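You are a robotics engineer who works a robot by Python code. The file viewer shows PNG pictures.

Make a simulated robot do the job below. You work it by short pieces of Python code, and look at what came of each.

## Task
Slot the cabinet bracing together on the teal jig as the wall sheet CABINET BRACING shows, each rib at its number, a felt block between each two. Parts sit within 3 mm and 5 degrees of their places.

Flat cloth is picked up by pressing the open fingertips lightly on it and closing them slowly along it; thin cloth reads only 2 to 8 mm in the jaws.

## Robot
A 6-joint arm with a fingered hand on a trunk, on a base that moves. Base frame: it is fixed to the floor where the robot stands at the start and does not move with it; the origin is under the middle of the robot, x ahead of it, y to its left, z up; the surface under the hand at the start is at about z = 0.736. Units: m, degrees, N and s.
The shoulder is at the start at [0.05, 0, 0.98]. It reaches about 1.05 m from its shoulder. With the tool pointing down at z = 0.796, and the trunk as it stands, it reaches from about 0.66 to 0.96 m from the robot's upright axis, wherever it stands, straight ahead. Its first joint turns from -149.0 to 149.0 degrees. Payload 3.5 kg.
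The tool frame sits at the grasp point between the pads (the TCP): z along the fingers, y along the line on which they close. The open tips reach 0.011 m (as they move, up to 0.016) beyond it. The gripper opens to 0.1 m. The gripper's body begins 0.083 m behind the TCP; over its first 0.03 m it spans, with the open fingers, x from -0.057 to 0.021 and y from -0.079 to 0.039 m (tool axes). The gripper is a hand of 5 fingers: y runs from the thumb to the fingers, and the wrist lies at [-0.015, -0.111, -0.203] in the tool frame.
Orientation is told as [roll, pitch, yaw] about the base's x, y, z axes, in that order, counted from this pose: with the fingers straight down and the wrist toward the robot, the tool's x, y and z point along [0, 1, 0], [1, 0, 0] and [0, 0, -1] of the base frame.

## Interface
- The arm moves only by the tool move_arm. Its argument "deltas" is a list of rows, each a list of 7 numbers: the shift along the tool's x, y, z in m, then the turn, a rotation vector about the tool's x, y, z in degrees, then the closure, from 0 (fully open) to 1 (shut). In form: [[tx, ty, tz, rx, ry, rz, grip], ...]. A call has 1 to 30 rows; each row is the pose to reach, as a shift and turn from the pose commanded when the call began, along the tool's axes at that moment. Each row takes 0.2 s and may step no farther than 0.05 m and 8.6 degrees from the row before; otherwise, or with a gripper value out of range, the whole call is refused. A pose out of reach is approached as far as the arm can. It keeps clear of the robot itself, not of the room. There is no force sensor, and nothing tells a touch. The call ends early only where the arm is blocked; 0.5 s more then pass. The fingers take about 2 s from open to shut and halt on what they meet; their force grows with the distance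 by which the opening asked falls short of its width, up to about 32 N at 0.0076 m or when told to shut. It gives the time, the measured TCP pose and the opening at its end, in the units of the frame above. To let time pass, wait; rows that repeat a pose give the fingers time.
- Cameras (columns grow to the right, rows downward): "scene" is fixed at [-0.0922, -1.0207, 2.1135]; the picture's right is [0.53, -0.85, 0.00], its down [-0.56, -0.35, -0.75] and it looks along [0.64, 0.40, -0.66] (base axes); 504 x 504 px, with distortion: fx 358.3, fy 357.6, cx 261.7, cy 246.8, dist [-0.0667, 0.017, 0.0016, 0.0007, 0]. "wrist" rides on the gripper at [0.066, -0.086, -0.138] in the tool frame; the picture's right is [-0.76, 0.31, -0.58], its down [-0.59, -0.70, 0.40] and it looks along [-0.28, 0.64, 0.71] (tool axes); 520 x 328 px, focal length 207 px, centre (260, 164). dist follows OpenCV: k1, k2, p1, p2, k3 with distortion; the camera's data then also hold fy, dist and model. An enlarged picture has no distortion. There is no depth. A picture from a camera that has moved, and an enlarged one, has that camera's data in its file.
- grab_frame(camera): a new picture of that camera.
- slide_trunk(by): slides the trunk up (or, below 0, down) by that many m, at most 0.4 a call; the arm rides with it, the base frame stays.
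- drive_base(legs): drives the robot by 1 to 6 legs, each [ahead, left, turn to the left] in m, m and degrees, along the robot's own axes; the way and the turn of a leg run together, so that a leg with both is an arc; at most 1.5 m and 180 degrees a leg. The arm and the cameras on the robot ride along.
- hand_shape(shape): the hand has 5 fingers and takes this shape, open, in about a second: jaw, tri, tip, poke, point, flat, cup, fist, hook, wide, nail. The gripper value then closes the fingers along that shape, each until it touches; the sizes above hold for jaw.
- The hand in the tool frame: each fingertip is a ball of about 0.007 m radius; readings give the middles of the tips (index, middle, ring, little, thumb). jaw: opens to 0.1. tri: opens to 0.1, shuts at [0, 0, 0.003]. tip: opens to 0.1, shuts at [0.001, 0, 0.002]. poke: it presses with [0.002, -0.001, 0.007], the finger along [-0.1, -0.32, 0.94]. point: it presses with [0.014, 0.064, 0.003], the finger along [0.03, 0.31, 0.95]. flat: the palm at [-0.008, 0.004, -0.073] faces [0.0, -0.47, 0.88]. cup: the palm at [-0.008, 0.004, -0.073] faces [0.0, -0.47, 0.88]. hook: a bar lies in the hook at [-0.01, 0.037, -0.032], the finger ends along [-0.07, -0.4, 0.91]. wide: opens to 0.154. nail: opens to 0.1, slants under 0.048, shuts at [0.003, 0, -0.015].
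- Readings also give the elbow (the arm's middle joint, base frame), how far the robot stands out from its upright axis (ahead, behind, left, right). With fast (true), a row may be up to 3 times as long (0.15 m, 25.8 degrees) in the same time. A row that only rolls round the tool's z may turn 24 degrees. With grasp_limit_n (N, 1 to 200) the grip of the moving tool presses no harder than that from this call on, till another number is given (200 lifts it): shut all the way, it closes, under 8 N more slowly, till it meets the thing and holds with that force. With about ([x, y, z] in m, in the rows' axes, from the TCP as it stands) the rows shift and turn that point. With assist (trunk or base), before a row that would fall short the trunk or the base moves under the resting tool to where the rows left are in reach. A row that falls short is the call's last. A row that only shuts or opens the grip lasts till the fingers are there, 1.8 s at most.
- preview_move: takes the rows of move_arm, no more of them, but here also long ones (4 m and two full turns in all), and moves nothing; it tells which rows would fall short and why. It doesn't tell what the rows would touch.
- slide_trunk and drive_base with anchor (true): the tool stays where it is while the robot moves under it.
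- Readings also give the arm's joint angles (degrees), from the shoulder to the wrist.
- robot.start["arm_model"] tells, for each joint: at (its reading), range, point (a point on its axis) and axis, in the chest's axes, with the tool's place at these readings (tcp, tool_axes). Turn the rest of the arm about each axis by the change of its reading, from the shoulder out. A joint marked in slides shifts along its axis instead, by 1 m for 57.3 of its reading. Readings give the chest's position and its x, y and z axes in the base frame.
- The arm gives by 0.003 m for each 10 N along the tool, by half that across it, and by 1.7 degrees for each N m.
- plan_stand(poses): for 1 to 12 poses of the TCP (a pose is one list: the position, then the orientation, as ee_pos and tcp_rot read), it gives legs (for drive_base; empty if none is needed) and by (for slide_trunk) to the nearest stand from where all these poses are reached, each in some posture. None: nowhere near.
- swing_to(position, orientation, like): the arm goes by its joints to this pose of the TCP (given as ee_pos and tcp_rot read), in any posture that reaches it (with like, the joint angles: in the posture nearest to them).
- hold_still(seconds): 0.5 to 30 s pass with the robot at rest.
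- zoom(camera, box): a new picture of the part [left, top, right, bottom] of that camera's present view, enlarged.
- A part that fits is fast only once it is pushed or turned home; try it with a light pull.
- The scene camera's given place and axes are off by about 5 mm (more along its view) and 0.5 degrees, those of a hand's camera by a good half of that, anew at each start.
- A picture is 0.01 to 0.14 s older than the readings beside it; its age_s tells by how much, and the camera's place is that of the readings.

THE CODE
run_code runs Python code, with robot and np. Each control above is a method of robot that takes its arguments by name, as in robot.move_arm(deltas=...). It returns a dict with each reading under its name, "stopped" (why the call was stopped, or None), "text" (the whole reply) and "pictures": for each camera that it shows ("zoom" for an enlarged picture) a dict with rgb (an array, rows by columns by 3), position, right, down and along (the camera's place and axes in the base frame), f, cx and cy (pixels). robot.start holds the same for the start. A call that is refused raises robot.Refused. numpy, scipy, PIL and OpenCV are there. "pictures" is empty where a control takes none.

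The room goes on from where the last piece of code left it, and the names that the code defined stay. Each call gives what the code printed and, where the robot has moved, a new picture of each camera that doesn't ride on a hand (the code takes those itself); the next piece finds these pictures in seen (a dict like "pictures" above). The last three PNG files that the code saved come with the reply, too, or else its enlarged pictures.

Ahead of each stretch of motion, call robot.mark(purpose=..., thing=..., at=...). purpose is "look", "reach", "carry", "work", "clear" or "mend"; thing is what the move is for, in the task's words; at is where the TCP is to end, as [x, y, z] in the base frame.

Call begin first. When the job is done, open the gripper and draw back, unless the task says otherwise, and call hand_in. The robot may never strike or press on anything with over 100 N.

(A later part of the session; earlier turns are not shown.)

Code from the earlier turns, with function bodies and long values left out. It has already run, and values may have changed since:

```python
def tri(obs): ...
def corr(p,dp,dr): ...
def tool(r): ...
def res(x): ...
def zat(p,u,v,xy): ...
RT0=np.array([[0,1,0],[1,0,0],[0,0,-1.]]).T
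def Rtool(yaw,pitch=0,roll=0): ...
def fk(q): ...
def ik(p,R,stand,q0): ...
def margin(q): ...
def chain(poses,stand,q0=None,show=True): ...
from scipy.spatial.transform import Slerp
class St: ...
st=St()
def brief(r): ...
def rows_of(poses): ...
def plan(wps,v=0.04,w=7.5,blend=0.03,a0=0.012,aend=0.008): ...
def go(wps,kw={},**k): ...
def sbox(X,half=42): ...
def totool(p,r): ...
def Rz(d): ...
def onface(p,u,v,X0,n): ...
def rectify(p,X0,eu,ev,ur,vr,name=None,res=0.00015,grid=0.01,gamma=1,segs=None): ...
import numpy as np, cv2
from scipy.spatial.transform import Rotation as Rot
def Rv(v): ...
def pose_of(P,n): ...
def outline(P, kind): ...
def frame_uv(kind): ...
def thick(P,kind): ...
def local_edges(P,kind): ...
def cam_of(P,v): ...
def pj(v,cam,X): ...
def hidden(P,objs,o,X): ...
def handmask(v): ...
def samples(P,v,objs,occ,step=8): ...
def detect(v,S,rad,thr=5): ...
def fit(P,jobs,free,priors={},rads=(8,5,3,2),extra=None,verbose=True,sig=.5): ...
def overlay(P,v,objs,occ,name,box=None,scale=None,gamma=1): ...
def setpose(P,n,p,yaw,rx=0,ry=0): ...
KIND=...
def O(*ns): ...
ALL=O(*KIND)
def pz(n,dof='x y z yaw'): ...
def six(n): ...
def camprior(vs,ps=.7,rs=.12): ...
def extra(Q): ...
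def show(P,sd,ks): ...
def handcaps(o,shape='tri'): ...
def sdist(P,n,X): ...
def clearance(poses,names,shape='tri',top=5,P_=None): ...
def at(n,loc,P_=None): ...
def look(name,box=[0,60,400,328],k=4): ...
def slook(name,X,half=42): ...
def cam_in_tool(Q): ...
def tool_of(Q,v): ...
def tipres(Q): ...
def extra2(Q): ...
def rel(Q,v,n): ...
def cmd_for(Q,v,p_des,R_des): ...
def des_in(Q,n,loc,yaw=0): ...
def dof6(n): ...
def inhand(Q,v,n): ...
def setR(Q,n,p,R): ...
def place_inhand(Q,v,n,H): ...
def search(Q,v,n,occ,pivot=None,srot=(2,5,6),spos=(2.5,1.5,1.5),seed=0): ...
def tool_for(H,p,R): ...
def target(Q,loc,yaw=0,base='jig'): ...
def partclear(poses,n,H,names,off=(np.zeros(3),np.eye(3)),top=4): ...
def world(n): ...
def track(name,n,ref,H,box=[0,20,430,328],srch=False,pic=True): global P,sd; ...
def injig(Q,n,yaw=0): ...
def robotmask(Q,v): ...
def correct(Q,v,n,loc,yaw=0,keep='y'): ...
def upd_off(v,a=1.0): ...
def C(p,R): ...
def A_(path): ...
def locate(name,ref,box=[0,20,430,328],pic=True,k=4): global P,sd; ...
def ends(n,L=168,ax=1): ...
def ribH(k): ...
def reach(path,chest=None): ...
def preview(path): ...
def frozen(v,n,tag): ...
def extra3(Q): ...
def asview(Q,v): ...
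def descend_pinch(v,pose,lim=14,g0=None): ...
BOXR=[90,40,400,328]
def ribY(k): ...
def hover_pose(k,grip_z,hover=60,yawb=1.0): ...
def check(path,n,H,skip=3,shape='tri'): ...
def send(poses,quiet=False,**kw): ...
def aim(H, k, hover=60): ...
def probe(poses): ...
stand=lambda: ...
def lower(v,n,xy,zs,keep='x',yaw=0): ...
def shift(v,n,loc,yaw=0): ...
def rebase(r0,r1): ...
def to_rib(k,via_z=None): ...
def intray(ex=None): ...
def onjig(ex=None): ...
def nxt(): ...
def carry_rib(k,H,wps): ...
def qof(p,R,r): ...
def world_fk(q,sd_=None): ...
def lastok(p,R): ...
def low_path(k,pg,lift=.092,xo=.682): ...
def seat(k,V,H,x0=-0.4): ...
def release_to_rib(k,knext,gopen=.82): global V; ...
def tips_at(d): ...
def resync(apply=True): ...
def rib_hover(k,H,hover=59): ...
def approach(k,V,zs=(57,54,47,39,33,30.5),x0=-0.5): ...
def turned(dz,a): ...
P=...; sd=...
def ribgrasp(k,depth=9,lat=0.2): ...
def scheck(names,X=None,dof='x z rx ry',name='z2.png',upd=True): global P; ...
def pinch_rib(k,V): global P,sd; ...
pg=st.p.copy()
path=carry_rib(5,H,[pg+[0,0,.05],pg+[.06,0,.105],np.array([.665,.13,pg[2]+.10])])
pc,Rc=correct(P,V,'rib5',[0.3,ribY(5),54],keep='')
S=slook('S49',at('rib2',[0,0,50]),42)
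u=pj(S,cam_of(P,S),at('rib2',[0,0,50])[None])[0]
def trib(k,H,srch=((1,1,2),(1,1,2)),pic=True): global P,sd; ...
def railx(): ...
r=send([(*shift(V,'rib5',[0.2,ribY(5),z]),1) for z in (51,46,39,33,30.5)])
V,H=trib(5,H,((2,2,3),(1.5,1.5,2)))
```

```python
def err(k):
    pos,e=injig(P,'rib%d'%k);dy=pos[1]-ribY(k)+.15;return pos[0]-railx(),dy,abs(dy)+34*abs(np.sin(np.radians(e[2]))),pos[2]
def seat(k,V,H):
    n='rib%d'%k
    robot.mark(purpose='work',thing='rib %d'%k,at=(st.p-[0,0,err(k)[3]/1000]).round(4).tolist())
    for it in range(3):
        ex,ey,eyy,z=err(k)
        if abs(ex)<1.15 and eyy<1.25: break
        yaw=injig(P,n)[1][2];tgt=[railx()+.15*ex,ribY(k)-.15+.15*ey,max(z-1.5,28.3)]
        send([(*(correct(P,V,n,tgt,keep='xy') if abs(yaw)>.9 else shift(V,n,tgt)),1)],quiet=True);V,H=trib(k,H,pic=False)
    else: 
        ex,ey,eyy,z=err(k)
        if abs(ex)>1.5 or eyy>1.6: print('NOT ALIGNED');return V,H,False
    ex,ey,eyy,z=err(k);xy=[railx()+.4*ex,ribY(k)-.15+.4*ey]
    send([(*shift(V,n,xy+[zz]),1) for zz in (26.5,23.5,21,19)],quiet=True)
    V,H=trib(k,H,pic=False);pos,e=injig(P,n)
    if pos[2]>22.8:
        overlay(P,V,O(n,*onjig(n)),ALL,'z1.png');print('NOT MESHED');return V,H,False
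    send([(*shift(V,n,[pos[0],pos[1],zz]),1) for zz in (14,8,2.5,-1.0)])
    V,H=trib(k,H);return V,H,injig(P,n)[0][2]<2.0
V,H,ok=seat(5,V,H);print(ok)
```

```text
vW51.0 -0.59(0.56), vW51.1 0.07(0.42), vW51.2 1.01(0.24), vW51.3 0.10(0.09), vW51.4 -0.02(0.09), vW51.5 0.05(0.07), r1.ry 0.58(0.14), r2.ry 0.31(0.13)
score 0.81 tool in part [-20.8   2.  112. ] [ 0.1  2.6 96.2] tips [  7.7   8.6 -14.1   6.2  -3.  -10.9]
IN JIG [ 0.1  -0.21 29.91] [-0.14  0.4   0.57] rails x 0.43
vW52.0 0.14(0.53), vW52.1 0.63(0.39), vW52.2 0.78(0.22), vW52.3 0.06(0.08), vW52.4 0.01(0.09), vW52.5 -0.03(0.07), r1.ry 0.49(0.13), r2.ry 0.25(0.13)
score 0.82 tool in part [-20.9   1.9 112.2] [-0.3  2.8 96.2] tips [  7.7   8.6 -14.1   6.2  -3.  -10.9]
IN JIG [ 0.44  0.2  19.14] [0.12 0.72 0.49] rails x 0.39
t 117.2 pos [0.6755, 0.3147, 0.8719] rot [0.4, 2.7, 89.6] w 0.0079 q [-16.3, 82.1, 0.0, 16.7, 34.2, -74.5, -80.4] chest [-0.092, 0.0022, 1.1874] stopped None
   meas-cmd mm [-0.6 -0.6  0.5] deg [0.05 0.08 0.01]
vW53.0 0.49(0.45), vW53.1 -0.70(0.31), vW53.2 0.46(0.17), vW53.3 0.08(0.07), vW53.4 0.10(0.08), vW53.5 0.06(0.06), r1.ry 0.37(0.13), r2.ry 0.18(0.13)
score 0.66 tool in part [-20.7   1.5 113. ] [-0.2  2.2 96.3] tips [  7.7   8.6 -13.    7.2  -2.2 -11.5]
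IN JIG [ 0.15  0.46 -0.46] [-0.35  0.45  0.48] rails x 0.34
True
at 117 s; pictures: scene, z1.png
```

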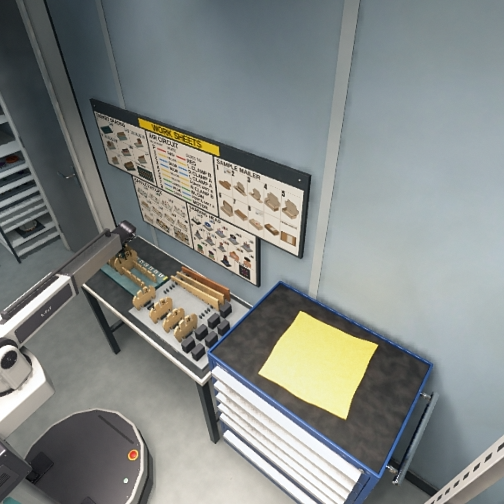

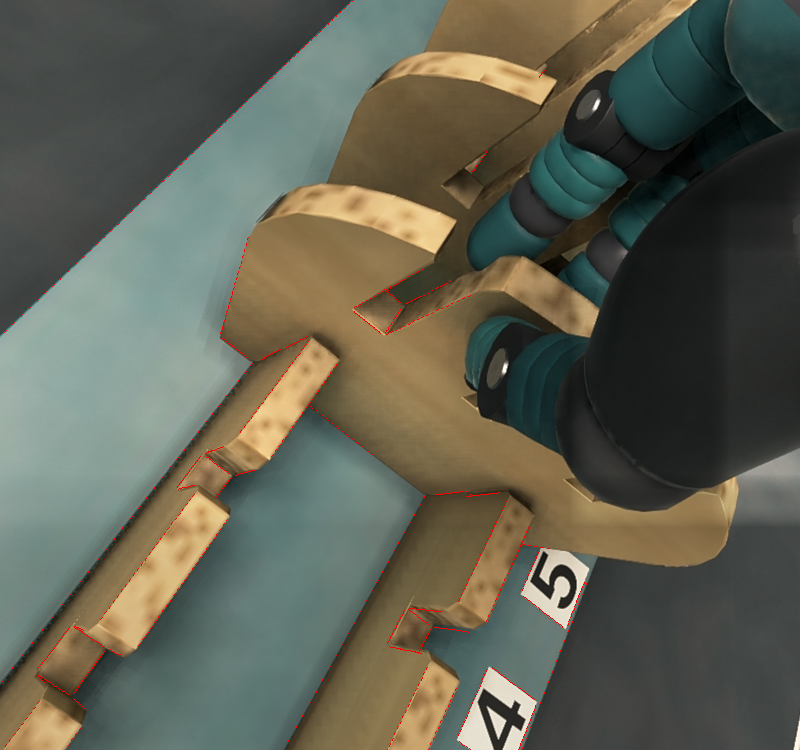

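```python
def partclear(poses,n,H,names,top=4):
    A,B,w=local_edges(P,KIND[n]);X=np.concatenate([A+(B-A)*s for s in np.linspace(0,1,5)[:-1]])
    ln=np.linalg.norm(B-A,axis=1);X=np.concatenate([X]+[A[i]+(B[i]-A[i])*np.linspace(0,1,int(ln[i]/.005))[:,None] for i in np.where(ln>.03)[0]]);best={}
    for i in range(len(poses)):
        for s in ((.2,.4,.6,.8,1) if i else (1,)):
            p,R=poses[i][:2]
            if s<1: p=p*s+poses[i-1][0]*(1-s);R=Slerp([0,1],Rot.from_matrix([poses[i-1][1],R]))([s]).as_matrix()[0]
            Y=(X@H[1].T+H[0])@R.T+p
            for m in names:
                if m!=n and np.linalg.norm(pose_of(P,m)[0]-Y.mean(0))<(.36 if KIND[m][:3] not in('rib','blo') or KIND[n][:3] not in('rib','blo') else .2): best[m]=min(best.get(m,1e9),sdist(P,m,Y).min())
    print('part clear mm:',[(k,round(float(v),1)) for k,v in sorted(best.items(),key=lambda kv:kv[1])[:top]]);return min(best.values())
def check(path,n,H,skip=3,shape='tri',need=7):
    print(len(path),'rows');reach(path);c=partclear(A_(path[skip:]),n,H,list(KIND));clearance(A_(path[skip:]),world(n),shape);assert c>=need
def release_to_rib(k,knext,gopen=.84):
    global V
    n='rib%d'%k
    robot.mark(purpose='clear',thing='rib %d'%k,at=(st.p+[0,0,.04]).round(4).tolist())
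    setR(P,n,*target(P,[0.2,ribY(k),0.3]));Rj=pose_of(P,'jig')[1]
    g,Rg=C(*ribgrasp(knext))
    ztop=max([pose_of(P,m)[0][2]+ribH(int(m[3]))/1000 for m in intray() if m[:3]=='rib' and pose_of(P,m)[0][1]>g[1]-.03])
    z=max(ztop+.035,st.p[2]+.04)
    p0,R0=st.p.copy(),st.R;gs=st.g;st.g=gopen
    path=plan([(p0+Rj@[0,-.0015,.045],None,gopen),(np.r_[g[0]+.004,g[1]+.04,z],Rg,.79),(g+[0,0,.03],Rg,.79)],blend=.022,v=.045);st.g=gs
    reach(path);clearance(A_(path[1:]),list(KIND))
    r=send([(p0,R0,gopen)],quiet=True);print(r['fingertips']);T=np.array(r['fingertips']);assert T[:2,1].min()>.0105 and T[4,1]<-.012
    robot.mark(purpose='reach',thing='rib %d'%knext,at=g.round(4).tolist())
    send(path);resync()
    V=locate(nxt(),intray()+['jig'],box=BOXR);print(rel(P,V,'rib%d'%knext))
release_to_rib(5,4)
S=scheck(['rib5','rib6','rib7','rib8'],at('jig',[0,60,60]),upd=False)
```

```text
boom 0.641..0.769 (0.480..0.811), wrist bend 75..98 (115)
clear mm: [('rib4', 'middle', 13.0), ('rib4', 'thumb', 14.2), ('rib5', 'middle', 14.5), ('rib4', 'index', 16.2), ('rib5', 'index', 17.4)]
[[0.0076, 0.012, 0.0016], [-0.0129, 0.0111, 0.0026], [-0.0236, -0.0207, -0.0535], [-0.0318, -0.0167, -0.0618], [-0.0016, -0.0139, 0.0032]]
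t 123.2 pos [0.5226, -0.235, 0.8945] rot [-0.2, 0.0, 83.5] w 0.0196 q [31.3, 82.3, 0.0, 10.9, 33.5, -98.2, -114.8] chest [-0.0928, 0.0008, 1.1872] stopped None
   meas-cmd mm [-0.9 -1.3 -1. ] deg [-0.02 -0.2  -0.17]
resync: dp [ 0.7 -0.4  0.2] drot [-0.03 -0.04  0.  ] len [1.5 1.5 1. ]
W54/tA 52/53 med 0.29 in 96%; W54/tB 53/54 med 0.23 in 100%; W54/sp 14/14 med 0.46 in 100%; W54/rib1 66/77 med 0.23 in 97%; W54/rib2 96/96 med 0.33 in 86%; W54/rib3 97/102 med 0.25 in 93%; W54/rib4 95/99 med 0.31 in 93%; W54/jig 38/38 med 0.13 in 97%
vW54.0 0.87(0.18), vW54.1 -1.26(0.11), vW54.2 0.92(0.10), vW54.3 -0.01(0.02), vW54.4 -0.02(0.03), vW54.5 0.01(0.02)
(array([-18.9015,  -0.9263, 136.6125]), array([-0.2283, -0.1722, 89.7407]))
rib5 [ 0.6 21.1  0.8] [-0.3  0.1 -0. ] sd [np.float64(0.4), np.float64(0.5), np.float64(0.5), np.float64(0.4)]
rib6 [ 0.5 63.1  0.7] [-1.6 -0.3  0. ] sd [np.float64(0.5), np.float64(1.1), np.float64(0.7), np.float64(0.4)]
rib7 [  0.9 105.1   0.9] [-1.1 -0.2  0. ] sd [np.float64(0.6), np.float64(1.3), np.float64(0.8), np.float64(0.4)]
rib8 [  0.8 147.1   0.5] [-0.1 -0.   0. ] sd [np.float64(0.5), np.float64(1.0), np.float64(0.7), np.float64(0.4)]
at 123 s; pictures: scene, z1.png, z2.png
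```

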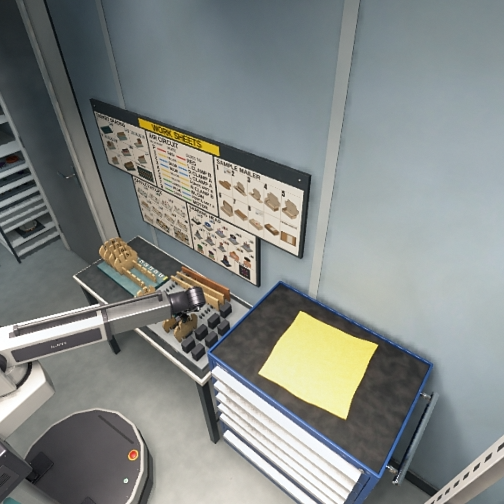

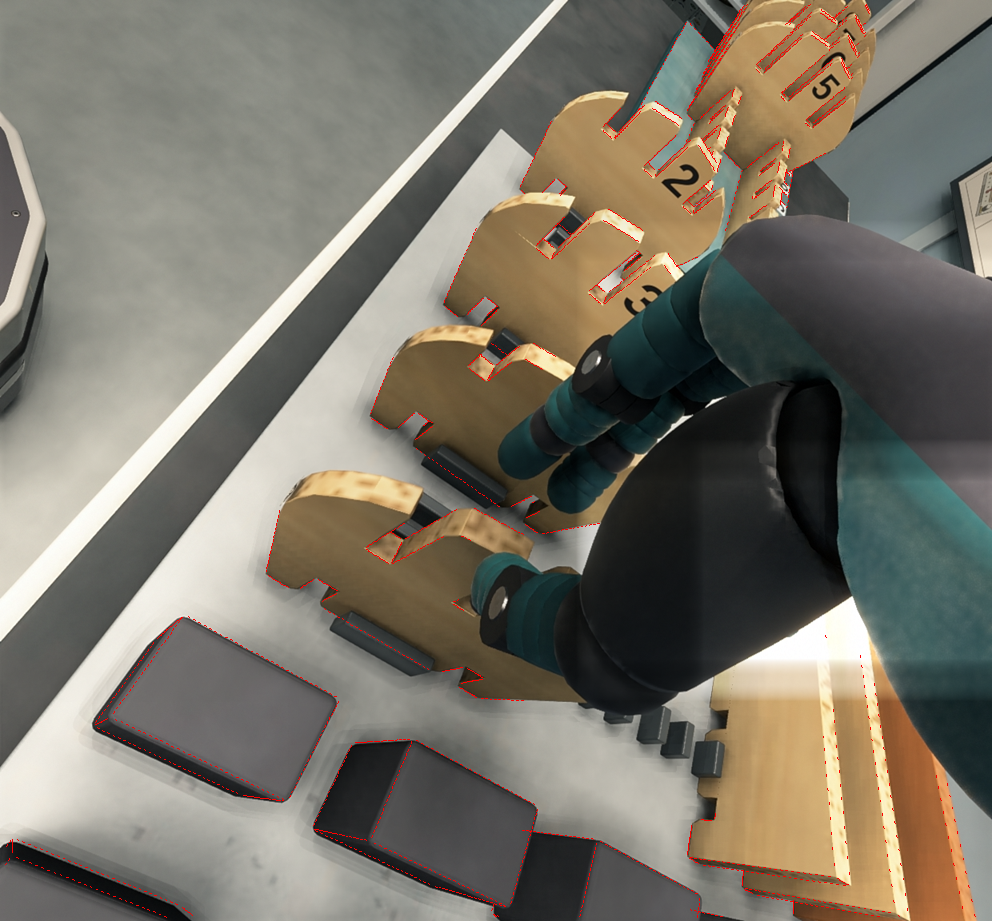

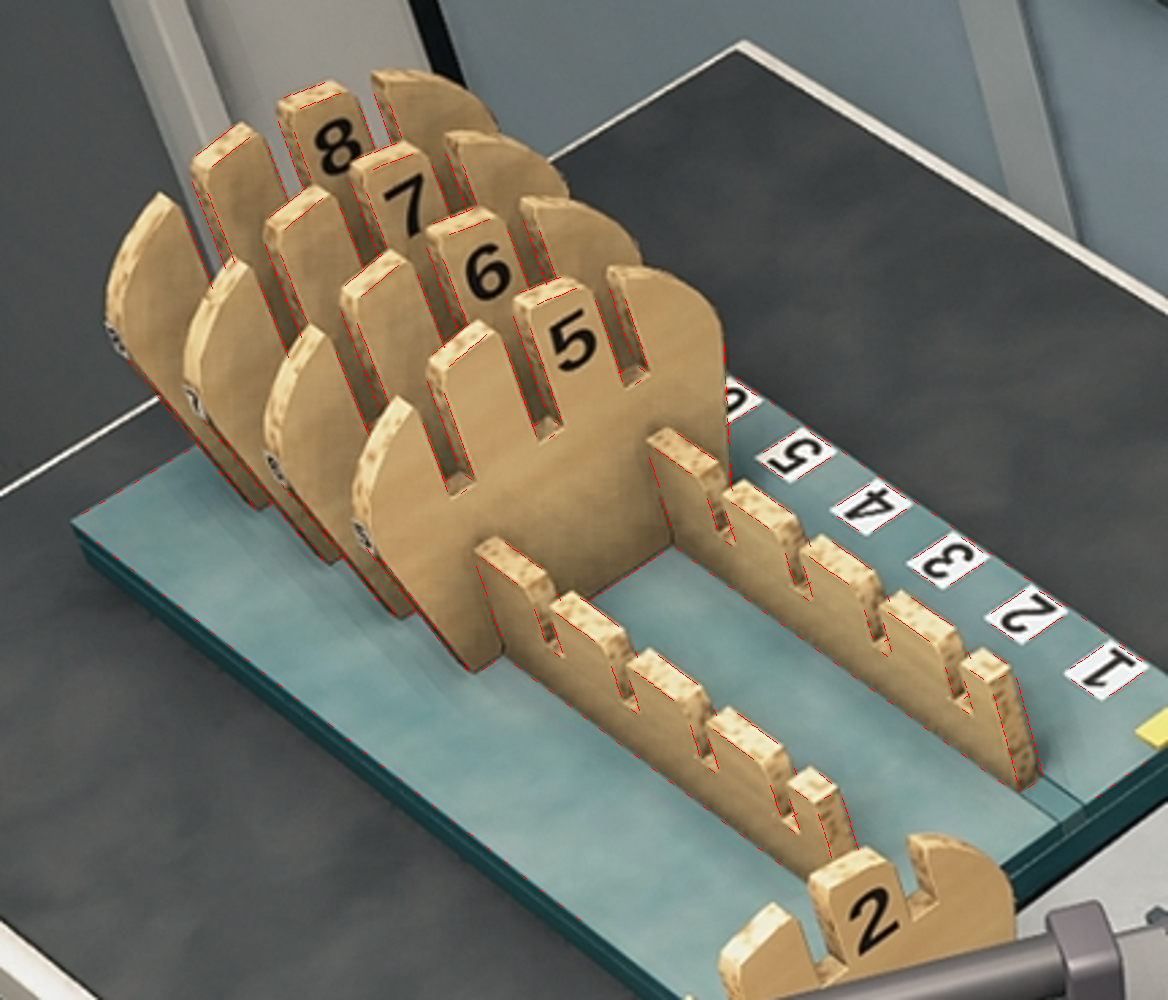

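```python
def rib_hover(k,H,hover=58):
    t=-H[1].T@H[0]*1000
    p,R=des_in(P,'jig',[t[0],ribY(k),hover+t[2]],90);Rj=pose_of(P,'jig')[1]
    return C(p,Rot.from_rotvec(Rj@np.radians([0,-.6,0])).as_matrix()@Rz(4.5)@R)
V,H=pinch_rib(4,V);pg=st.p.copy()
path=carry_rib(4,H,low_path(4,pg,lift=.095,xo=.678))
r=send(path)
V,H=trib(4,H,((3,3,3),(1.5,1.5,2)))
```

```text
t 124.3 pos [0.5253, -0.2335, 0.8656] rot [0.1, 0.3, 84.0] w 0.0196 q [31.0, 80.0, 0.0, 11.3, 32.9, -96.5, -116.1] chest [-0.0928, 0.0008, 1.1872] stopped None
   meas-cmd mm [ 0.2 -0.4 -0.8] deg [-0.11 -0.07  0.07]
W56/tA 62/62 med 0.26 in 85%; W56/tB 24/24 med 0.36 in 83%; W56/rib1 52/56 med 0.22 in 90%; W56/rib2 100/101 med 0.33 in 86%; W56/rib3 104/109 med 0.26 in 88%; W56/rib4 92/93 med 0.25 in 88%; W56/jig 32/32 med 0.11 in 97%
vW56.0 0.50(0.16), vW56.1 0.00(0.10), vW56.2 -0.05(0.09), vW56.3 -0.07(0.02), vW56.4 0.06(0.03), vW56.5 0.03(0.02)
before closing [-17.7185   0.1547 107.5673] [ 0.1278  0.1041 90.2363]
t 126.2 pos [0.5253, -0.2333, 0.8658] rot [0.1, 0.2, 84.0] w 0.005 q [31.0, 80.0, 0.0, 11.3, 33.0, -96.5, -116.1] chest [-0.0928, 0.0008, 1.1872] stopped None
   meas-cmd mm [ 0.2 -0.2 -0.6] deg [-0.01 -0.08  0.07]
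[[0.0078, 0.0089, 0.0031], [-0.0093, 0.009, 0.0037], [-0.0227, -0.0188, -0.0512], [-0.0319, -0.0184, -0.0598], [0.0002, -0.0101, 0.0022]]
W57/tA 63/64 med 0.29 in 89%; W57/tB 22/23 med 0.41 in 86%; W57/rib1 54/59 med 0.22 in 94%; W57/rib2 100/101 med 0.32 in 88%; W57/rib3 105/109 med 0.34 in 89%; W57/jig 33/33 med 0.19 in 97%
vW57.0 0.55(0.21), vW57.1 0.24(0.18), vW57.2 -0.07(0.11), vW57.3 -0.04(0.03), vW57.4 0.06(0.04), vW57.5 0.03(0.02)
W57/rib4 88/91 med 0.22 in 90%
tool in part [-17.9375   0.6347 107.6459] [ 0.0179  0.6254 92.0222]
22 rows
boom 0.673..0.785 (0.480..0.811), wrist bend 77..101 (115)
part clear mm: [('r2', 8.1), ('r1', 8.9), ('tA', 16.5), ('rib2', 21.0)]
clear mm: [('rib5', 'middle', 40.5), ('rib5', 'index', 44.1), ('rib5', 'thumb', 52.2), ('rib5', 'middle1', 68.4), ('rib6', 'middle', 68.9)]
t 131.8 pos [0.6717, 0.2692, 0.9232] rot [-0.6, 0.2, 87.2] w 0.005 q [-12.5, 85.4, 0.0, 14.9, 36.3, -76.7, -81.0] chest [-0.0919, 0.0014, 1.1868] stopped None
   meas-cmd mm [ 0.7 -1.2 -2. ] deg [-0.15  0.01 -0.03]
vW58.0 -0.07(0.58), vW58.1 1.04(0.40), vW58.2 0.07(0.23), vW58.3 -0.00(0.07), vW58.4 0.10(0.09), vW58.5 -0.04(0.07), r1.ry 0.28(0.13), r2.ry 0.19(0.13)
score 0.91 tool in part [-18.    0.9 107.6] [-0.8 -0.5 93.8] tips [  7.9   9.4  -8.7   8.1   0.2 -10.1]
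IN JIG [ 0.53 -3.05 55.82] [-0.43 -0.01  0.67] rails x 0.32
at 132 s; pictures: scene, z2.png, z1.png
```

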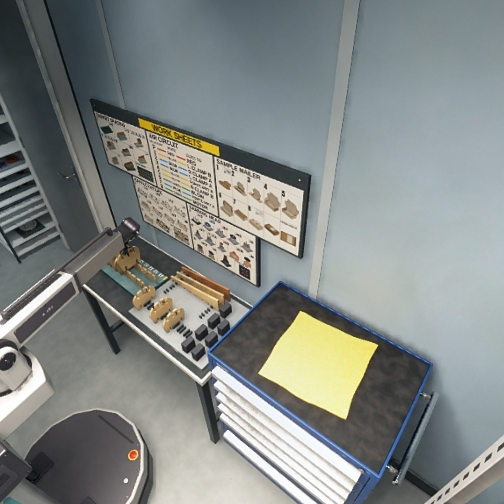

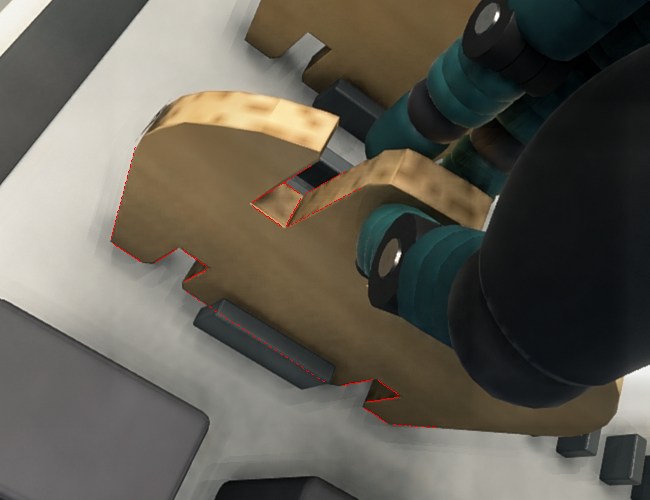

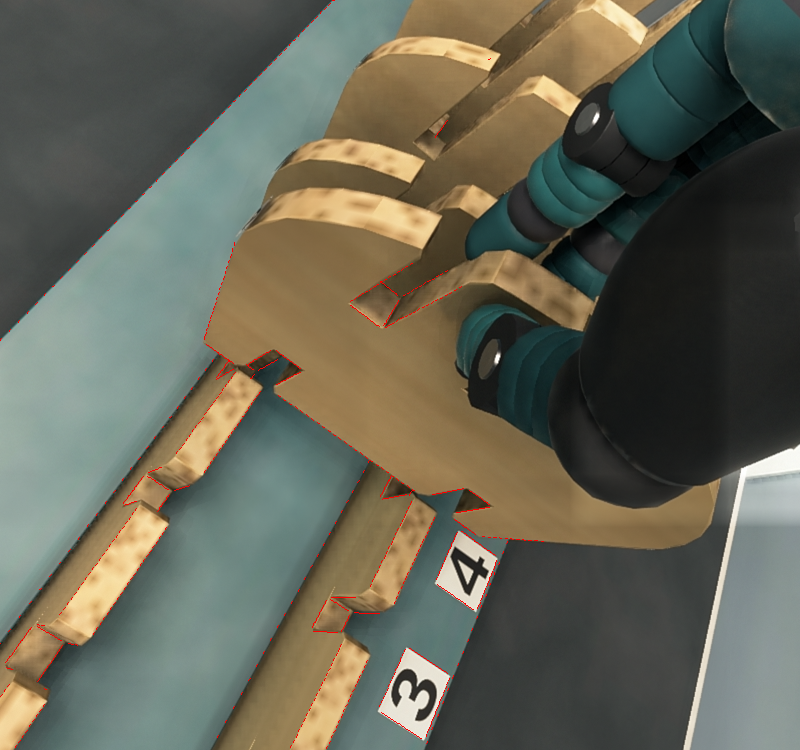

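```python
def place_rib(k,V,H):
    n='rib%d'%k;pos,e=injig(P,n)
    if np.abs(e).max()>1.8 or max(abs(err(k)[0]),abs(err(k)[1]))>4.5:
        pc,Rc=correct(P,V,n,[railx(),ribY(k),54],keep='');go([(pc,Rc,None)],v=.006,w=2,a0=.004,aend=.003)
        V,H=trib(k,H,((2,2,3),(1.5,1.5,2)),pic=False);pos,e=injig(P,n)
        if np.abs(e).max()>2.5 or max(abs(err(k)[0]),abs(err(k)[1]))>4: print('UNSTEADY');return V,H,False
    f=(lambda l:correct(P,V,n,l,keep='')) if np.abs(e).max()>.9 else (lambda l:shift(V,n,l))
    send([(*f([railx(),ribY(k)-.15,z]),1) for z in (min(pos[2]-1,55),min(pos[2]-2.5,52),46,39,33,30.5)],quiet=True)
    V,H=trib(k,H,((2,2,3),(1.5,1.5,2)),pic=False)
    if err(k)[3]>34: print('HELD UP');return V,H,False
    return seat(k,V,H)
V,H,ok=place_rib(4,V,H);print(ok)
```

```text
vW59.0 0.35(0.52), vW59.1 0.10(0.35), vW59.2 -0.65(0.20), vW59.3 0.03(0.07), vW59.4 0.10(0.08), vW59.5 -0.03(0.07), r1.ry 0.25(0.13), r2.ry 0.14(0.13)
score 0.88 tool in part [-18.7   0.9 107.6] [ 0.2 -0.9 94.4] tips [  7.9   9.4 -11.2   8.    0.2 -10.1]
IN JIG [ 1.65  0.81 32.12] [-0.84 -1.14 -0.01] rails x 0.29
vW60.0 0.11(0.53), vW60.1 0.80(0.35), vW60.2 1.12(0.19), vW60.3 0.03(0.07), vW60.4 0.15(0.08), vW60.5 0.02(0.07), r1.ry 0.21(0.13), r2.ry 0.11(0.13)
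score 0.88 tool in part [-18.7   1.  107.5] [ 0.1 -0.4 94.5] tips [  7.9   9.4 -11.2   8.    0.2 -10.1]
IN JIG [ 0.5   0.74 31.08] [-0.27 -1.02 -0.05] rails x 0.28
vW61.0 -0.11(0.51), vW61.1 0.28(0.33), vW61.2 0.82(0.19), vW61.3 0.06(0.07), vW61.4 0.17(0.08), vW61.5 0.08(0.07), r1.ry 0.28(0.14), r2.ry 0.17(0.13)
score 0.73 tool in part [-19.2   0.9 107.5] [-0.1  0.2 93.9] tips [  7.9   8.8 -11.2   8.   -1.7  -9.6]
IN JIG [ 0.14  0.41 18.13] [ 0.27 -0.71  0.52] rails x 0.31
t 136.4 pos [0.6691, 0.272, 0.868] rot [-0.9, 0.2, 87.2] w 0.0085 q [-12.7, 81.1, 0.0, 15.1, 37.0, -73.0, -83.5] chest [-0.0922, 0.0013, 1.1869] stopped None
   meas-cmd mm [-0.7 -0.2  0.9] deg [-0.17 -0.29 -0.03]
vW62.0 0.58(0.47), vW62.1 -0.62(0.28), vW62.2 0.50(0.16), vW62.3 0.08(0.06), vW62.4 0.13(0.08), vW62.5 -0.04(0.06), r1.ry 0.04(0.13), r2.ry -0.07(0.13)
score 0.63 tool in part [-19.7   0.4 108.5] [-0.2  0.2 94.4] tips [  7.9   8.8 -11.2   8.   -1.7  -9.6]
IN JIG [ 0.13  0.92 -0.3 ] [ 0.3  -0.67  0.06] rails x 0.17
True
at 136 s; pictures: scene, z1.png
```

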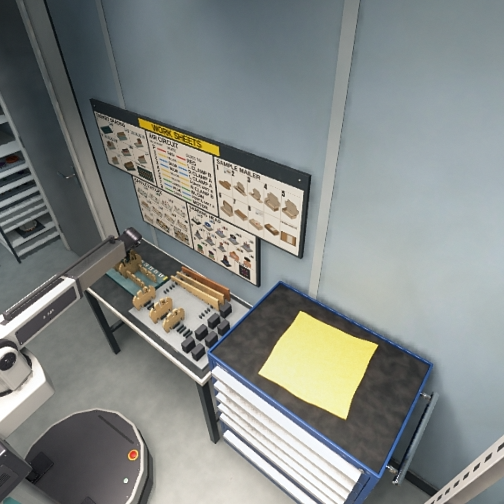

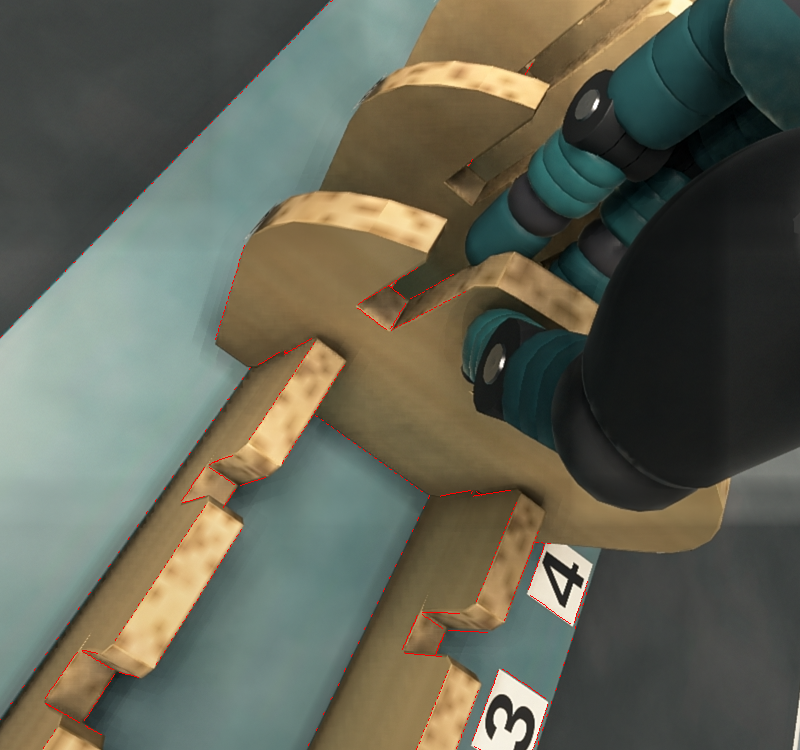

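```python
release_to_rib(4,3)
S=scheck(['rib4','rib5','rib6','rib7','rib8'],at('jig',[0,60,60]),upd=False,name='z3.png')
V,H=pinch_rib(3,V);pg=st.p.copy()
path=carry_rib(3,H,low_path(3,pg,lift=.09,xo=.675))
r=send(path)
V,H=trib(3,H,((3,3,3),(1.5,1.5,2)))
```

```text
boom 0.613..0.744 (0.480..0.811), wrist bend 74..89 (115)
clear mm: [('rib3', 'middle', 13.0), ('rib3', 'thumb', 14.3), ('rib4', 'middle', 15.0), ('rib3', 'index', 16.2), ('rib4', 'thumb', 17.7)]
[[0.0089, 0.0146, 0.0032], [-0.01, 0.0132, 0.0033], [-0.0227, -0.0198, -0.0479], [-0.0315, -0.0177, -0.057], [-0.0009, -0.0152, 0.0022]]
t 141.2 pos [0.5405, -0.0663, 0.8878] rot [0.2, 0.1, 83.7] w 0.02 q [16.8, 81.2, 0.0, 8.0, 36.1, -89.3, -103.7] chest [-0.0926, -0.001, 1.1863] stopped None
   meas-cmd mm [-1.3  0.4 -1.6] deg [-0.08  0.21  0.09]
resync: dp [-1.   0.4  0. ] drot [ 0.02  0.03 -0.02] len [1.499 1.5   1.   ]
W63/tA 34/34 med 0.29 in 100%; W63/tB 47/47 med 0.53 in 100%; W63/sp 28/28 med 0.42 in 100%; W63/rib1 46/50 med 0.27 in 100%; W63/rib2 59/64 med 0.26 in 93%; W63/rib3 84/88 med 0.36 in 87%; W63/jig 28/28 med 0.04 in 100%
vW63.0 1.59(0.20), vW63.1 -0.63(0.15), vW63.2 0.65(0.11), vW63.3 -0.08(0.03), vW63.4 -0.02(0.03), vW63.5 0.12(0.02)
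(array([-20.0868,  -0.0333, 130.6416]), array([ 0.0822,  0.0061, 89.9898]))
rib4 [  0.4 -21.    0.6] [-0.2 -0.4  0. ] sd [np.float64(0.8), np.float64(1.0), np.float64(0.7), np.float64(0.6)]
rib5 [ 0.6 21.   0.7] [-0.4 -0.1  0. ] sd [np.float64(0.6), np.float64(1.2), np.float64(0.8), np.float64(0.5)]
rib6 [ 0.5 63.1  0.7] [-1.5 -0.3  0. ] sd [np.float64(0.5), np.float64(1.1), np.float64(0.7), np.float64(0.4)]
rib7 [  0.8 105.1   0.8] [-1.  -0.2  0. ] sd [np.float64(0.6), np.float64(1.3), np.float64(0.8), np.float64(0.4)]
rib8 [  0.8 147.1   0.5] [-0.1 -0.   0. ] sd [np.float64(0.5), np.float64(1.0), np.float64(0.7), np.float64(0.4)]
t 142.3 pos [0.5426, -0.0657, 0.8578] rot [0.2, 0.1, 83.7] w 0.02 q [16.7, 78.5, 0.0, 8.4, 36.2, -87.1, -105.1] chest [-0.0925, -0.001, 1.1863] stopped None
   meas-cmd mm [-0.3  0.5 -2.3] deg [-0.09  0.27  0.1 ]
W65/tA 62/64 med 0.50 in 97%; W65/tB 28/28 med 0.53 in 75%; W65/sp 7/7 med 0.16 in 100%; W65/rib1 36/36 med 0.17 in 83%; W65/rib2 73/78 med 0.28 in 95%; W65/rib3 85/88 med 0.30 in 87%; W65/jig 26/26 med 0.06 in 100%
vW65.0 0.16(0.17), vW65.1 -0.48(0.14), vW65.2 0.22(0.10), vW65.3 0.02(0.03), vW65.4 0.02(0.03), vW65.5 0.03(0.02)
before closing [-18.0254   1.5726 100.9405] [ 0.0612 -0.0914 90.0257]
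t 144.0 pos [0.5427, -0.0656, 0.8579] rot [0.2, 0.1, 83.7] w 0.0107 q [16.6, 78.5, 0.0, 8.4, 36.2, -87.1, -105.1] chest [-0.0925, -0.001, 1.1863] stopped None
   meas-cmd mm [-0.2  0.6 -2.2] deg [-0.09  0.27  0.1 ]
[[0.009, 0.0095, 0.0035], [-0.0088, 0.0119, 0.0031], [-0.023, -0.016, -0.0408], [-0.0331, -0.0157, -0.0491], [-0.0001, -0.0128, 0.0031]]
W66/tA 64/64 med 0.54 in 94%; W66/tB 28/28 med 0.52 in 79%; W66/sp 7/7 med 0.23 in 100%; W66/rib1 36/36 med 0.07 in 92%; W66/rib2 75/82 med 0.25 in 96%; W66/jig 26/26 med 0.06 in 100%
vW66.0 0.50(0.21), vW66.1 -0.89(0.20), vW66.2 0.07(0.12), vW66.3 -0.05(0.04), vW66.4 -0.04(0.04), vW66.5 0.07(0.03)
W66/rib3 79/81 med 0.29 in 87%
tool in part [-18.0701   1.369  101.2995] [-0.1367 -0.5022 88.0387]
17 rows
boom 0.621..0.735 (0.480..0.811), wrist bend 78..92 (115)
part clear mm: [('r2', 8.1), ('r1', 8.8), ('rib2', 16.4), ('rib4', 26.1)]
clear mm: [('rib4', 'middle', 40.3), ('rib4', 'index', 44.0), ('rib4', 'thumb', 52.1), ('rib4', 'middle1', 68.2), ('rib5', 'middle', 68.8)]
t 148.4 pos [0.6666, 0.2281, 0.9186] rot [-0.5, -0.2, 87.1] w 0.0058 q [-9.3, 84.9, 0.0, 14.3, 36.9, -78.4, -83.7] chest [-0.092, 0.0023, 1.1876] stopped None
   meas-cmd mm [ 1.  -0.7 -0.2] deg [ 0.25  0.09 -0.13]
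vW67.0 0.58(0.58), vW67.1 -0.50(0.38), vW67.2 0.94(0.20), vW67.3 0.12(0.07), vW67.4 0.07(0.09), vW67.5 -0.02(0.07), r1.ry -0.04(0.14), r2.ry -0.06(0.14)
score 0.85 tool in part [-18.2   0.7 100.5] [-1.9 -1.  86.5] tips [  8.8   7.6  -9.    9.7  -0.4 -10.2]
IN JIG [-2.   -0.38 58.36] [-0.72  1.44  7.99] rails x 0.16
at 148 s; pictures: scene, z3.png, z2.png, z1.png
```

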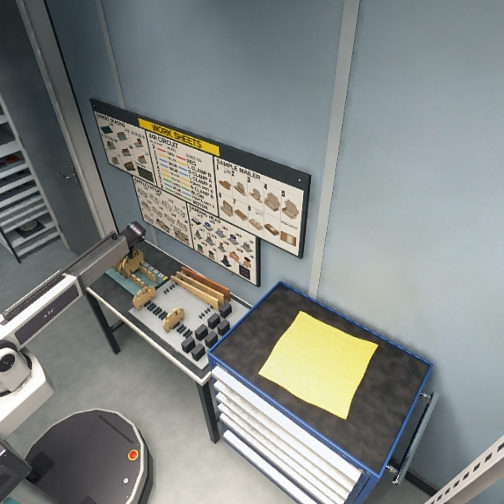

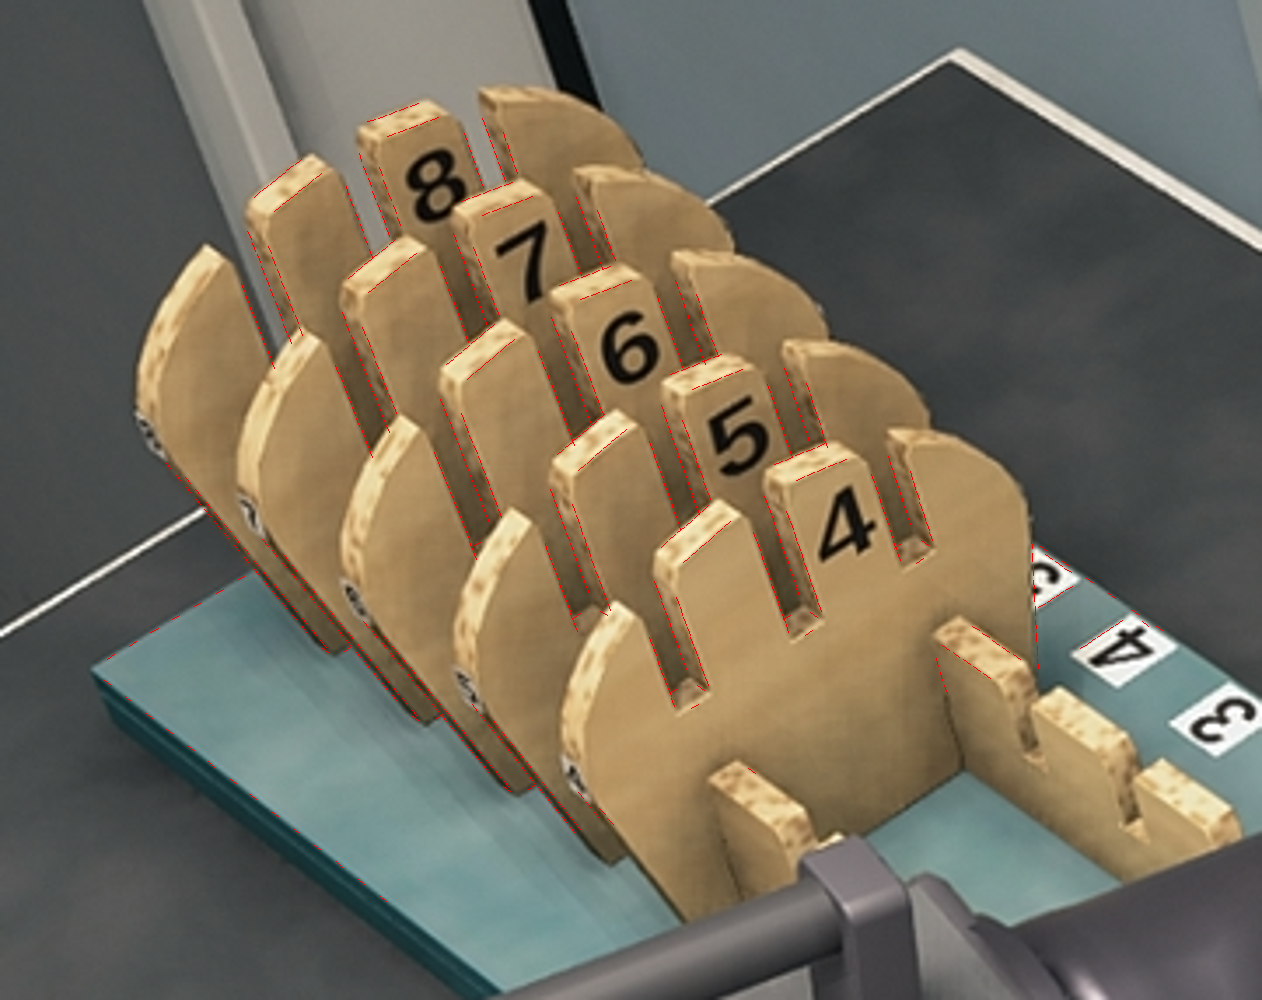

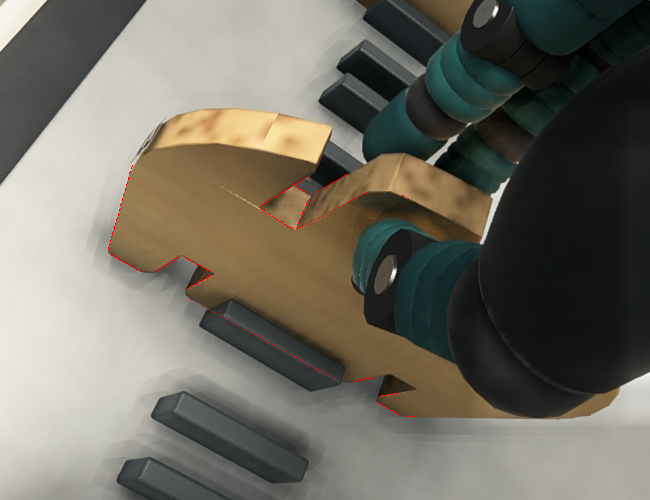

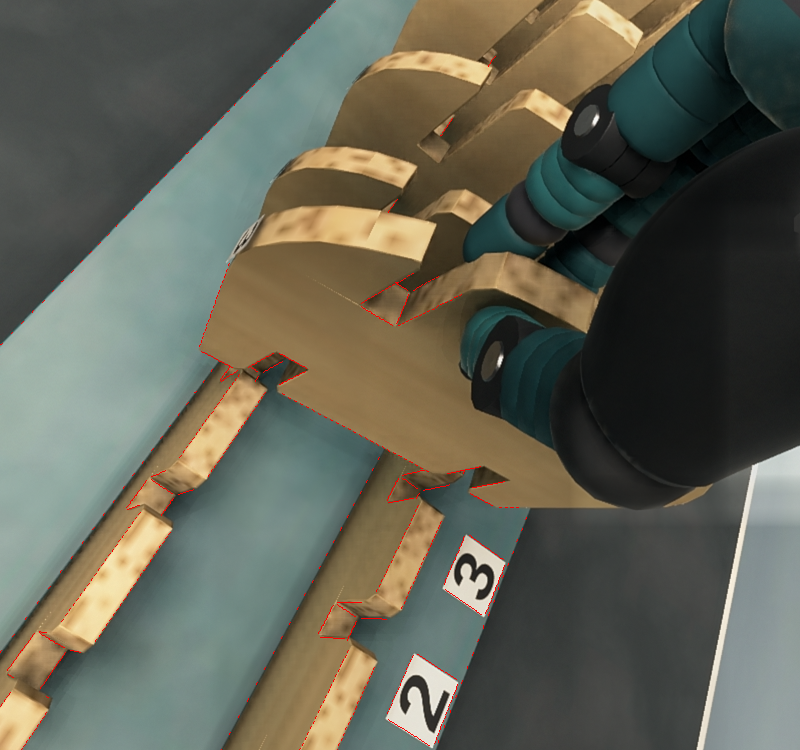

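```python
V,H,ok=place_rib(3,V,H);print(ok)
```

```text
t 149.9 pos [0.6665, 0.2308, 0.9141] rot [-2.0, -0.6, 79.4] w 0.0058 q [-9.6, 84.3, 0.0, 13.1, 36.4, -71.7, -78.4] chest [-0.092, 0.0024, 1.1876] stopped None
   meas-cmd mm [1.  0.7 0. ] deg [-0.16  0.02  0.16]
vW68.0 -0.13(0.55), vW68.1 1.12(0.33), vW68.2 1.53(0.18), vW68.3 0.10(0.06), vW68.4 -0.01(0.08), vW68.5 -0.05(0.06), r1.ry -0.03(0.13), r2.ry -0.04(0.13)
score 0.88 tool in part [-18.2   0.7 100.6] [-2.  -1.  86.5] tips [  8.8   7.6  -9.    9.7  -0.4 -10.2]
IN JIG [ 0.81  0.09 53.85] [-0.13 -0.18  0.14] rails x 0.17
vW69.0 -0.13(0.53), vW69.1 0.16(0.30), vW69.2 0.41(0.16), vW69.3 0.04(0.06), vW69.4 -0.04(0.09), vW69.5 -0.02(0.06), r1.ry 0.02(0.13), r2.ry 0.03(0.13)
score 0.79 tool in part [-18.    0.9 100.5] [-1.8 -0.8 86.5] tips [  9.7   7.5  -9.    9.7  -0.4 -10.2]
IN JIG [ 0.64  0.72 31.01] [ 0.01 -0.25  0.18] rails x 0.2
vW70.0 0.16(0.50), vW70.1 -0.16(0.29), vW70.2 0.09(0.16), vW70.3 0.10(0.06), vW70.4 -0.03(0.09), vW70.5 0.04(0.06), r1.ry -0.02(0.14), r2.ry -0.02(0.13)
score 0.72 tool in part [-18.    0.8 100.2] [-1.7 -1.  86.5] tips [  9.7   7.5  -9.    9.7  -0.4 -10.2]
IN JIG [-0.15  0.27 19.28] [-0.16 -0.39  0.07] rails x 0.17
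t 153.5 pos [0.6662, 0.2294, 0.8602] rot [-2.0, -0.7, 79.4] w 0.0053 q [-9.6, 80.0, 0.0, 13.5, 37.4, -68.2, -81.3] chest [-0.0924, 0.0021, 1.1878] stopped None
   meas-cmd mm [ 1.7 -0.1  1.8] deg [-0.06  0.    0.16]
vW71.0 -0.17(0.45), vW71.1 0.09(0.26), vW71.2 0.72(0.14), vW71.3 -0.01(0.06), vW71.4 0.08(0.08), vW71.5 0.14(0.06), r1.ry 0.05(0.14), r2.ry 0.02(0.13)
score 0.59 tool in part [-18.2   0.6 100.2] [-2.2 -0.8 86. ] tips [  9.7   7.5  -9.    9.7  -0.4 -10.2]
IN JIG [0.2  0.13 0.57] [0.11 0.01 0.59] rails x 0.2
True
at 154 s; pictures: scene, z1.png
```

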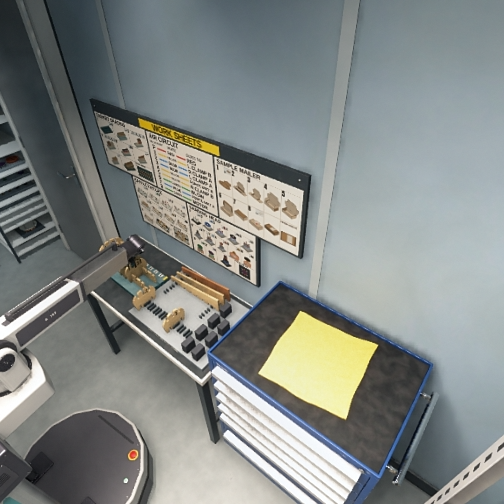

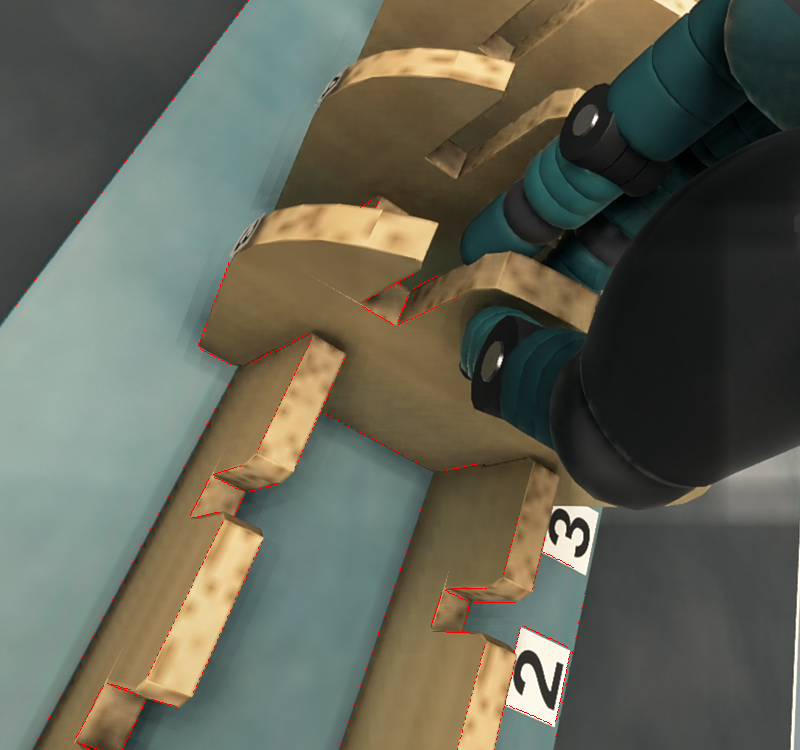

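```python
def close(pg,Rg,lim=14,wmax=.0093):
    r=send([(pg,Rg,1.0)]*3,grasp_limit_n=lim,quiet=True)
    if r['gripper_width']>wmax: r=send([(pg,Rg,1.0)]*3,quiet=True)
    print('closed',r['gripper_width'],r['fingertips']);return r
def pinch_rib(k,V):
    global P,sd
    n='rib%d'%k
    pg,Rg=cmd_for(P,V,*ribgrasp(k))
    send(plan([(np.r_[pg[:2],st.p[2]-.010],Rg,None),(pg,Rg,None)],v=.015,a0=.008,aend=.005,blend=.005))
    V=locate(nxt(),intray()+['jig','r1','r2'],box=BOXR,pic=False);t,e=rel(P,V,n);print('before closing',t,e)
    if not -19.3<t[0]<-17.0 or abs(t[1])>2:
        R=pose_of(P,n)[1];pg=st.p+R@[(-18.1-t[0])/1000,(0.2-t[1])/1000,0];send([(pg,Rg,st.g)])
        V=locate(nxt(),intray()+['jig','r1','r2'],box=BOXR,pic=False);t,e=rel(P,V,n);print('before closing',t,e)
        assert -19.8<t[0]<-16.6
    close(pg,Rg)
    V=locate(nxt(),intray(n)+['jig','r1','r2'],box=BOXR,pic=False)
    P,sd=fit(P,[(V,O(n),ALL)],dof6(n),{n+'.z':(P[n+'.z'],.3)},rads=(10,6,4,2));t,e=rel(P,V,n);print('tool in part',t,e)
    overlay(P,V,O(n),ALL,'z2.png',box=[250,450,900,950],scale=1)
    assert -20.2<t[0]<-16.3 and abs(t[1])<2.5 and .003<st.r['gripper_width']<.011
    return V,inhand(P,V,n)
def rib_hover(k,H,hover=58):
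    t=-H[1].T@H[0]*1000;p,R=des_in(P,'jig',[t[0],ribY(k),hover+t[2]],90);Rj=pose_of(P,'jig')[1]
    yaw=Rot.from_matrix(H[1].T@RT0.T).as_euler('xyz',degrees=True)[2]-90
    return C(p,Rot.from_rotvec(Rj@np.radians([0,-.8,0])).as_matrix()@Rz(np.clip(2*yaw,-4,4.5))@R)
release_to_rib(3,2)
V,H=pinch_rib(2,V);pg=st.p.copy()
ph,Rh=rib_hover(2,H)
robot.mark(purpose='carry',thing='rib 2',at=(ph-[0,0,.058]).round(4).tolist())
path=plan([(pg+[0,0,.072],None,None),(ph+[-.01,-.012,.016],Rh,None),(ph,Rh,None)],v=.04,a0=.007,aend=.005,blend=.03);check(path,'rib2',H)
r=send(path)
V,H=trib(2,H,((3,3,4),(1.5,1.5,2)))
```

```text
boom 0.610..0.712 (0.480..0.811), wrist bend 69..82 (115)
clear mm: [('rib3', 'middle', 12.4), ('rib2', 'middle', 13.0), ('rib2', 'thumb', 14.2), ('rib3', 'index', 16.0), ('rib2', 'index', 16.3)]
[[0.0086, 0.0149, 0.0041], [-0.0094, 0.0152, 0.0033], [-0.0227, -0.019, -0.0494], [-0.0312, -0.017, -0.0591], [0.0003, -0.015, 0.0025]]
t 157.7 pos [0.5556, 0.06, 0.8825] rot [-0.1, 0.2, 83.8] w 0.019 q [4.8, 80.5, 0.0, 7.5, 37.2, -81.5, -94.7] chest [-0.0923, 0.0019, 1.1876] stopped None
   meas-cmd mm [ 0.1  1.5 -0.8] deg [-0.21 -0.08 -0.02]
resync: dp [ 0.6 -0.2 -0.5] drot [0.   0.   0.02] len [1.5 1.5 1. ]
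W72/tA 31/37 med 0.29 in 100%; W72/tB 28/28 med 0.44 in 100%; W72/sp 26/26 med 0.43 in 100%; W72/rib2 79/80 med 0.45 in 72%; W72/jig 36/36 med 0.04 in 100%
vW72.0 0.23(0.31), vW72.1 -0.81(0.17), vW72.2 1.70(0.27), vW72.3 -0.04(0.04), vW72.4 -0.02(0.05), vW72.5 0.03(0.03)
(array([-18.7111,   1.6871, 124.7803]), array([-0.167 ,  0.1837, 89.7583]))
t 158.9 pos [0.5576, 0.0573, 0.8526] rot [0.2, 0.0, 84.2] w 0.019 q [5.1, 77.8, 0.0, 8.0, 37.7, -80.1, -96.8] chest [-0.0923, 0.0018, 1.1876] stopped None
   meas-cmd mm [ 0.9  0.5 -0.6] deg [-0.18  0.05  0.12]
W73/tA 40/46 med 0.33 in 88%; W73/tB 27/27 med 0.61 in 96%; W73/sp 20/20 med 0.49 in 100%; W73/rib2 79/81 med 0.30 in 91%; W73/jig 32/32 med 0.05 in 100%
vW73.0 1.57(0.23), vW73.1 -0.55(0.13), vW73.2 1.42(0.22), vW73.3 -0.08(0.04), vW73.4 -0.02(0.04), vW73.5 -0.02(0.03)
before closing [-16.7311  -0.3438  94.6515] [ 0.0975 -0.1516 90.2537]
t 159.4 pos [0.5552, 0.0592, 0.8541] rot [0.2, 0.0, 84.2] w 0.019 q [5.0, 77.7, 0.0, 7.9, 37.7, -80.0, -96.8] chest [-0.0924, 0.0019, 1.1876] stopped None
   meas-cmd mm [-0.2  1.7  0.9] deg [-0.18  0.05  0.12]
W74/tA 41/47 med 0.32 in 85%; W74/tB 24/24 med 0.53 in 100%; W74/sp 19/19 med 0.53 in 100%; W74/rib2 76/77 med 0.38 in 95%; W74/jig 31/31 med 0.03 in 100%; W74/r2 1/1 med 0.27 in 100%
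vW74.0 -0.17(0.24), vW74.1 0.00(0.14), vW74.2 1.17(0.24), vW74.3 -0.02(0.04), vW74.4 -0.04(0.05), vW74.5 0.02(0.03)
before closing [-18.9778   0.5062  94.6178] [ 0.0671 -0.1285 90.2778]
closed 0.0073 [[0.0089, 0.0079, 0.0026], [-0.0087, 0.0089, 0.003], [-0.0241, -0.0164, -0.0416], [-0.0324, -0.0163, -0.0495], [-0.0007, -0.0112, 0.0019]]
W75/tA 41/47 med 0.41 in 95%; W75/tB 24/24 med 0.52 in 100%; W75/sp 19/19 med 0.38 in 95%; W75/jig 30/30 med 0.03 in 100%
vW75.0 0.42(0.67), vW75.1 -0.15(0.68), vW75.2 0.79(0.39), vW75.3 -0.01(0.08), vW75.4 -0.12(0.10), vW75.5 0.08(0.08)
W75/rib2 63/68 med 0.27 in 95%
tool in part [-19.0106   1.6372  94.7684] [-0.2161  0.546  89.13  ]
11 rows
boom 0.610..0.703 (0.480..0.811), wrist bend 76..84 (115)
part clear mm: [('r2', 8.2), ('r1', 8.9), ('rib3', 33.0), ('jig', 57.6)]
clear mm: [('rib3', 'middle', 40.6), ('rib3', 'index', 43.1), ('rib3', 'thumb', 52.1), ('rib3', 'middle1', 67.7), ('rib4', 'middle', 69.2)]
t 163.6 pos [0.6593, 0.1881, 0.9132] rot [-0.8, 0.2, 81.2] w 0.0052 q [-6.4, 84.2, 0.0, 12.8, 36.5, -75.8, -81.8] chest [-0.092, 0.0022, 1.1876] stopped None
   meas-cmd mm [-0.1  0.9  0.9] deg [-0.22  0.03  0.21]
vW76.0 -0.45(0.59), vW76.1 0.36(0.35), vW76.2 0.61(0.19), vW76.3 0.11(0.06), vW76.4 0.06(0.09), vW76.5 0.00(0.06), r1.ry -0.20(0.15), r2.ry -0.08(0.15)
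score 0.92 tool in part [-19.    2.1  94.2] [-0.4  0.4 88.5] tips [  8.3   6.6  -9.8   8.5  -0.7 -11.2]
IN JIG [ 0.43 -0.79 58.58] [ 0.39 -0.48  0.01] rails x 0.11
at 164 s; pictures: scene, z2.png, z1.png
```

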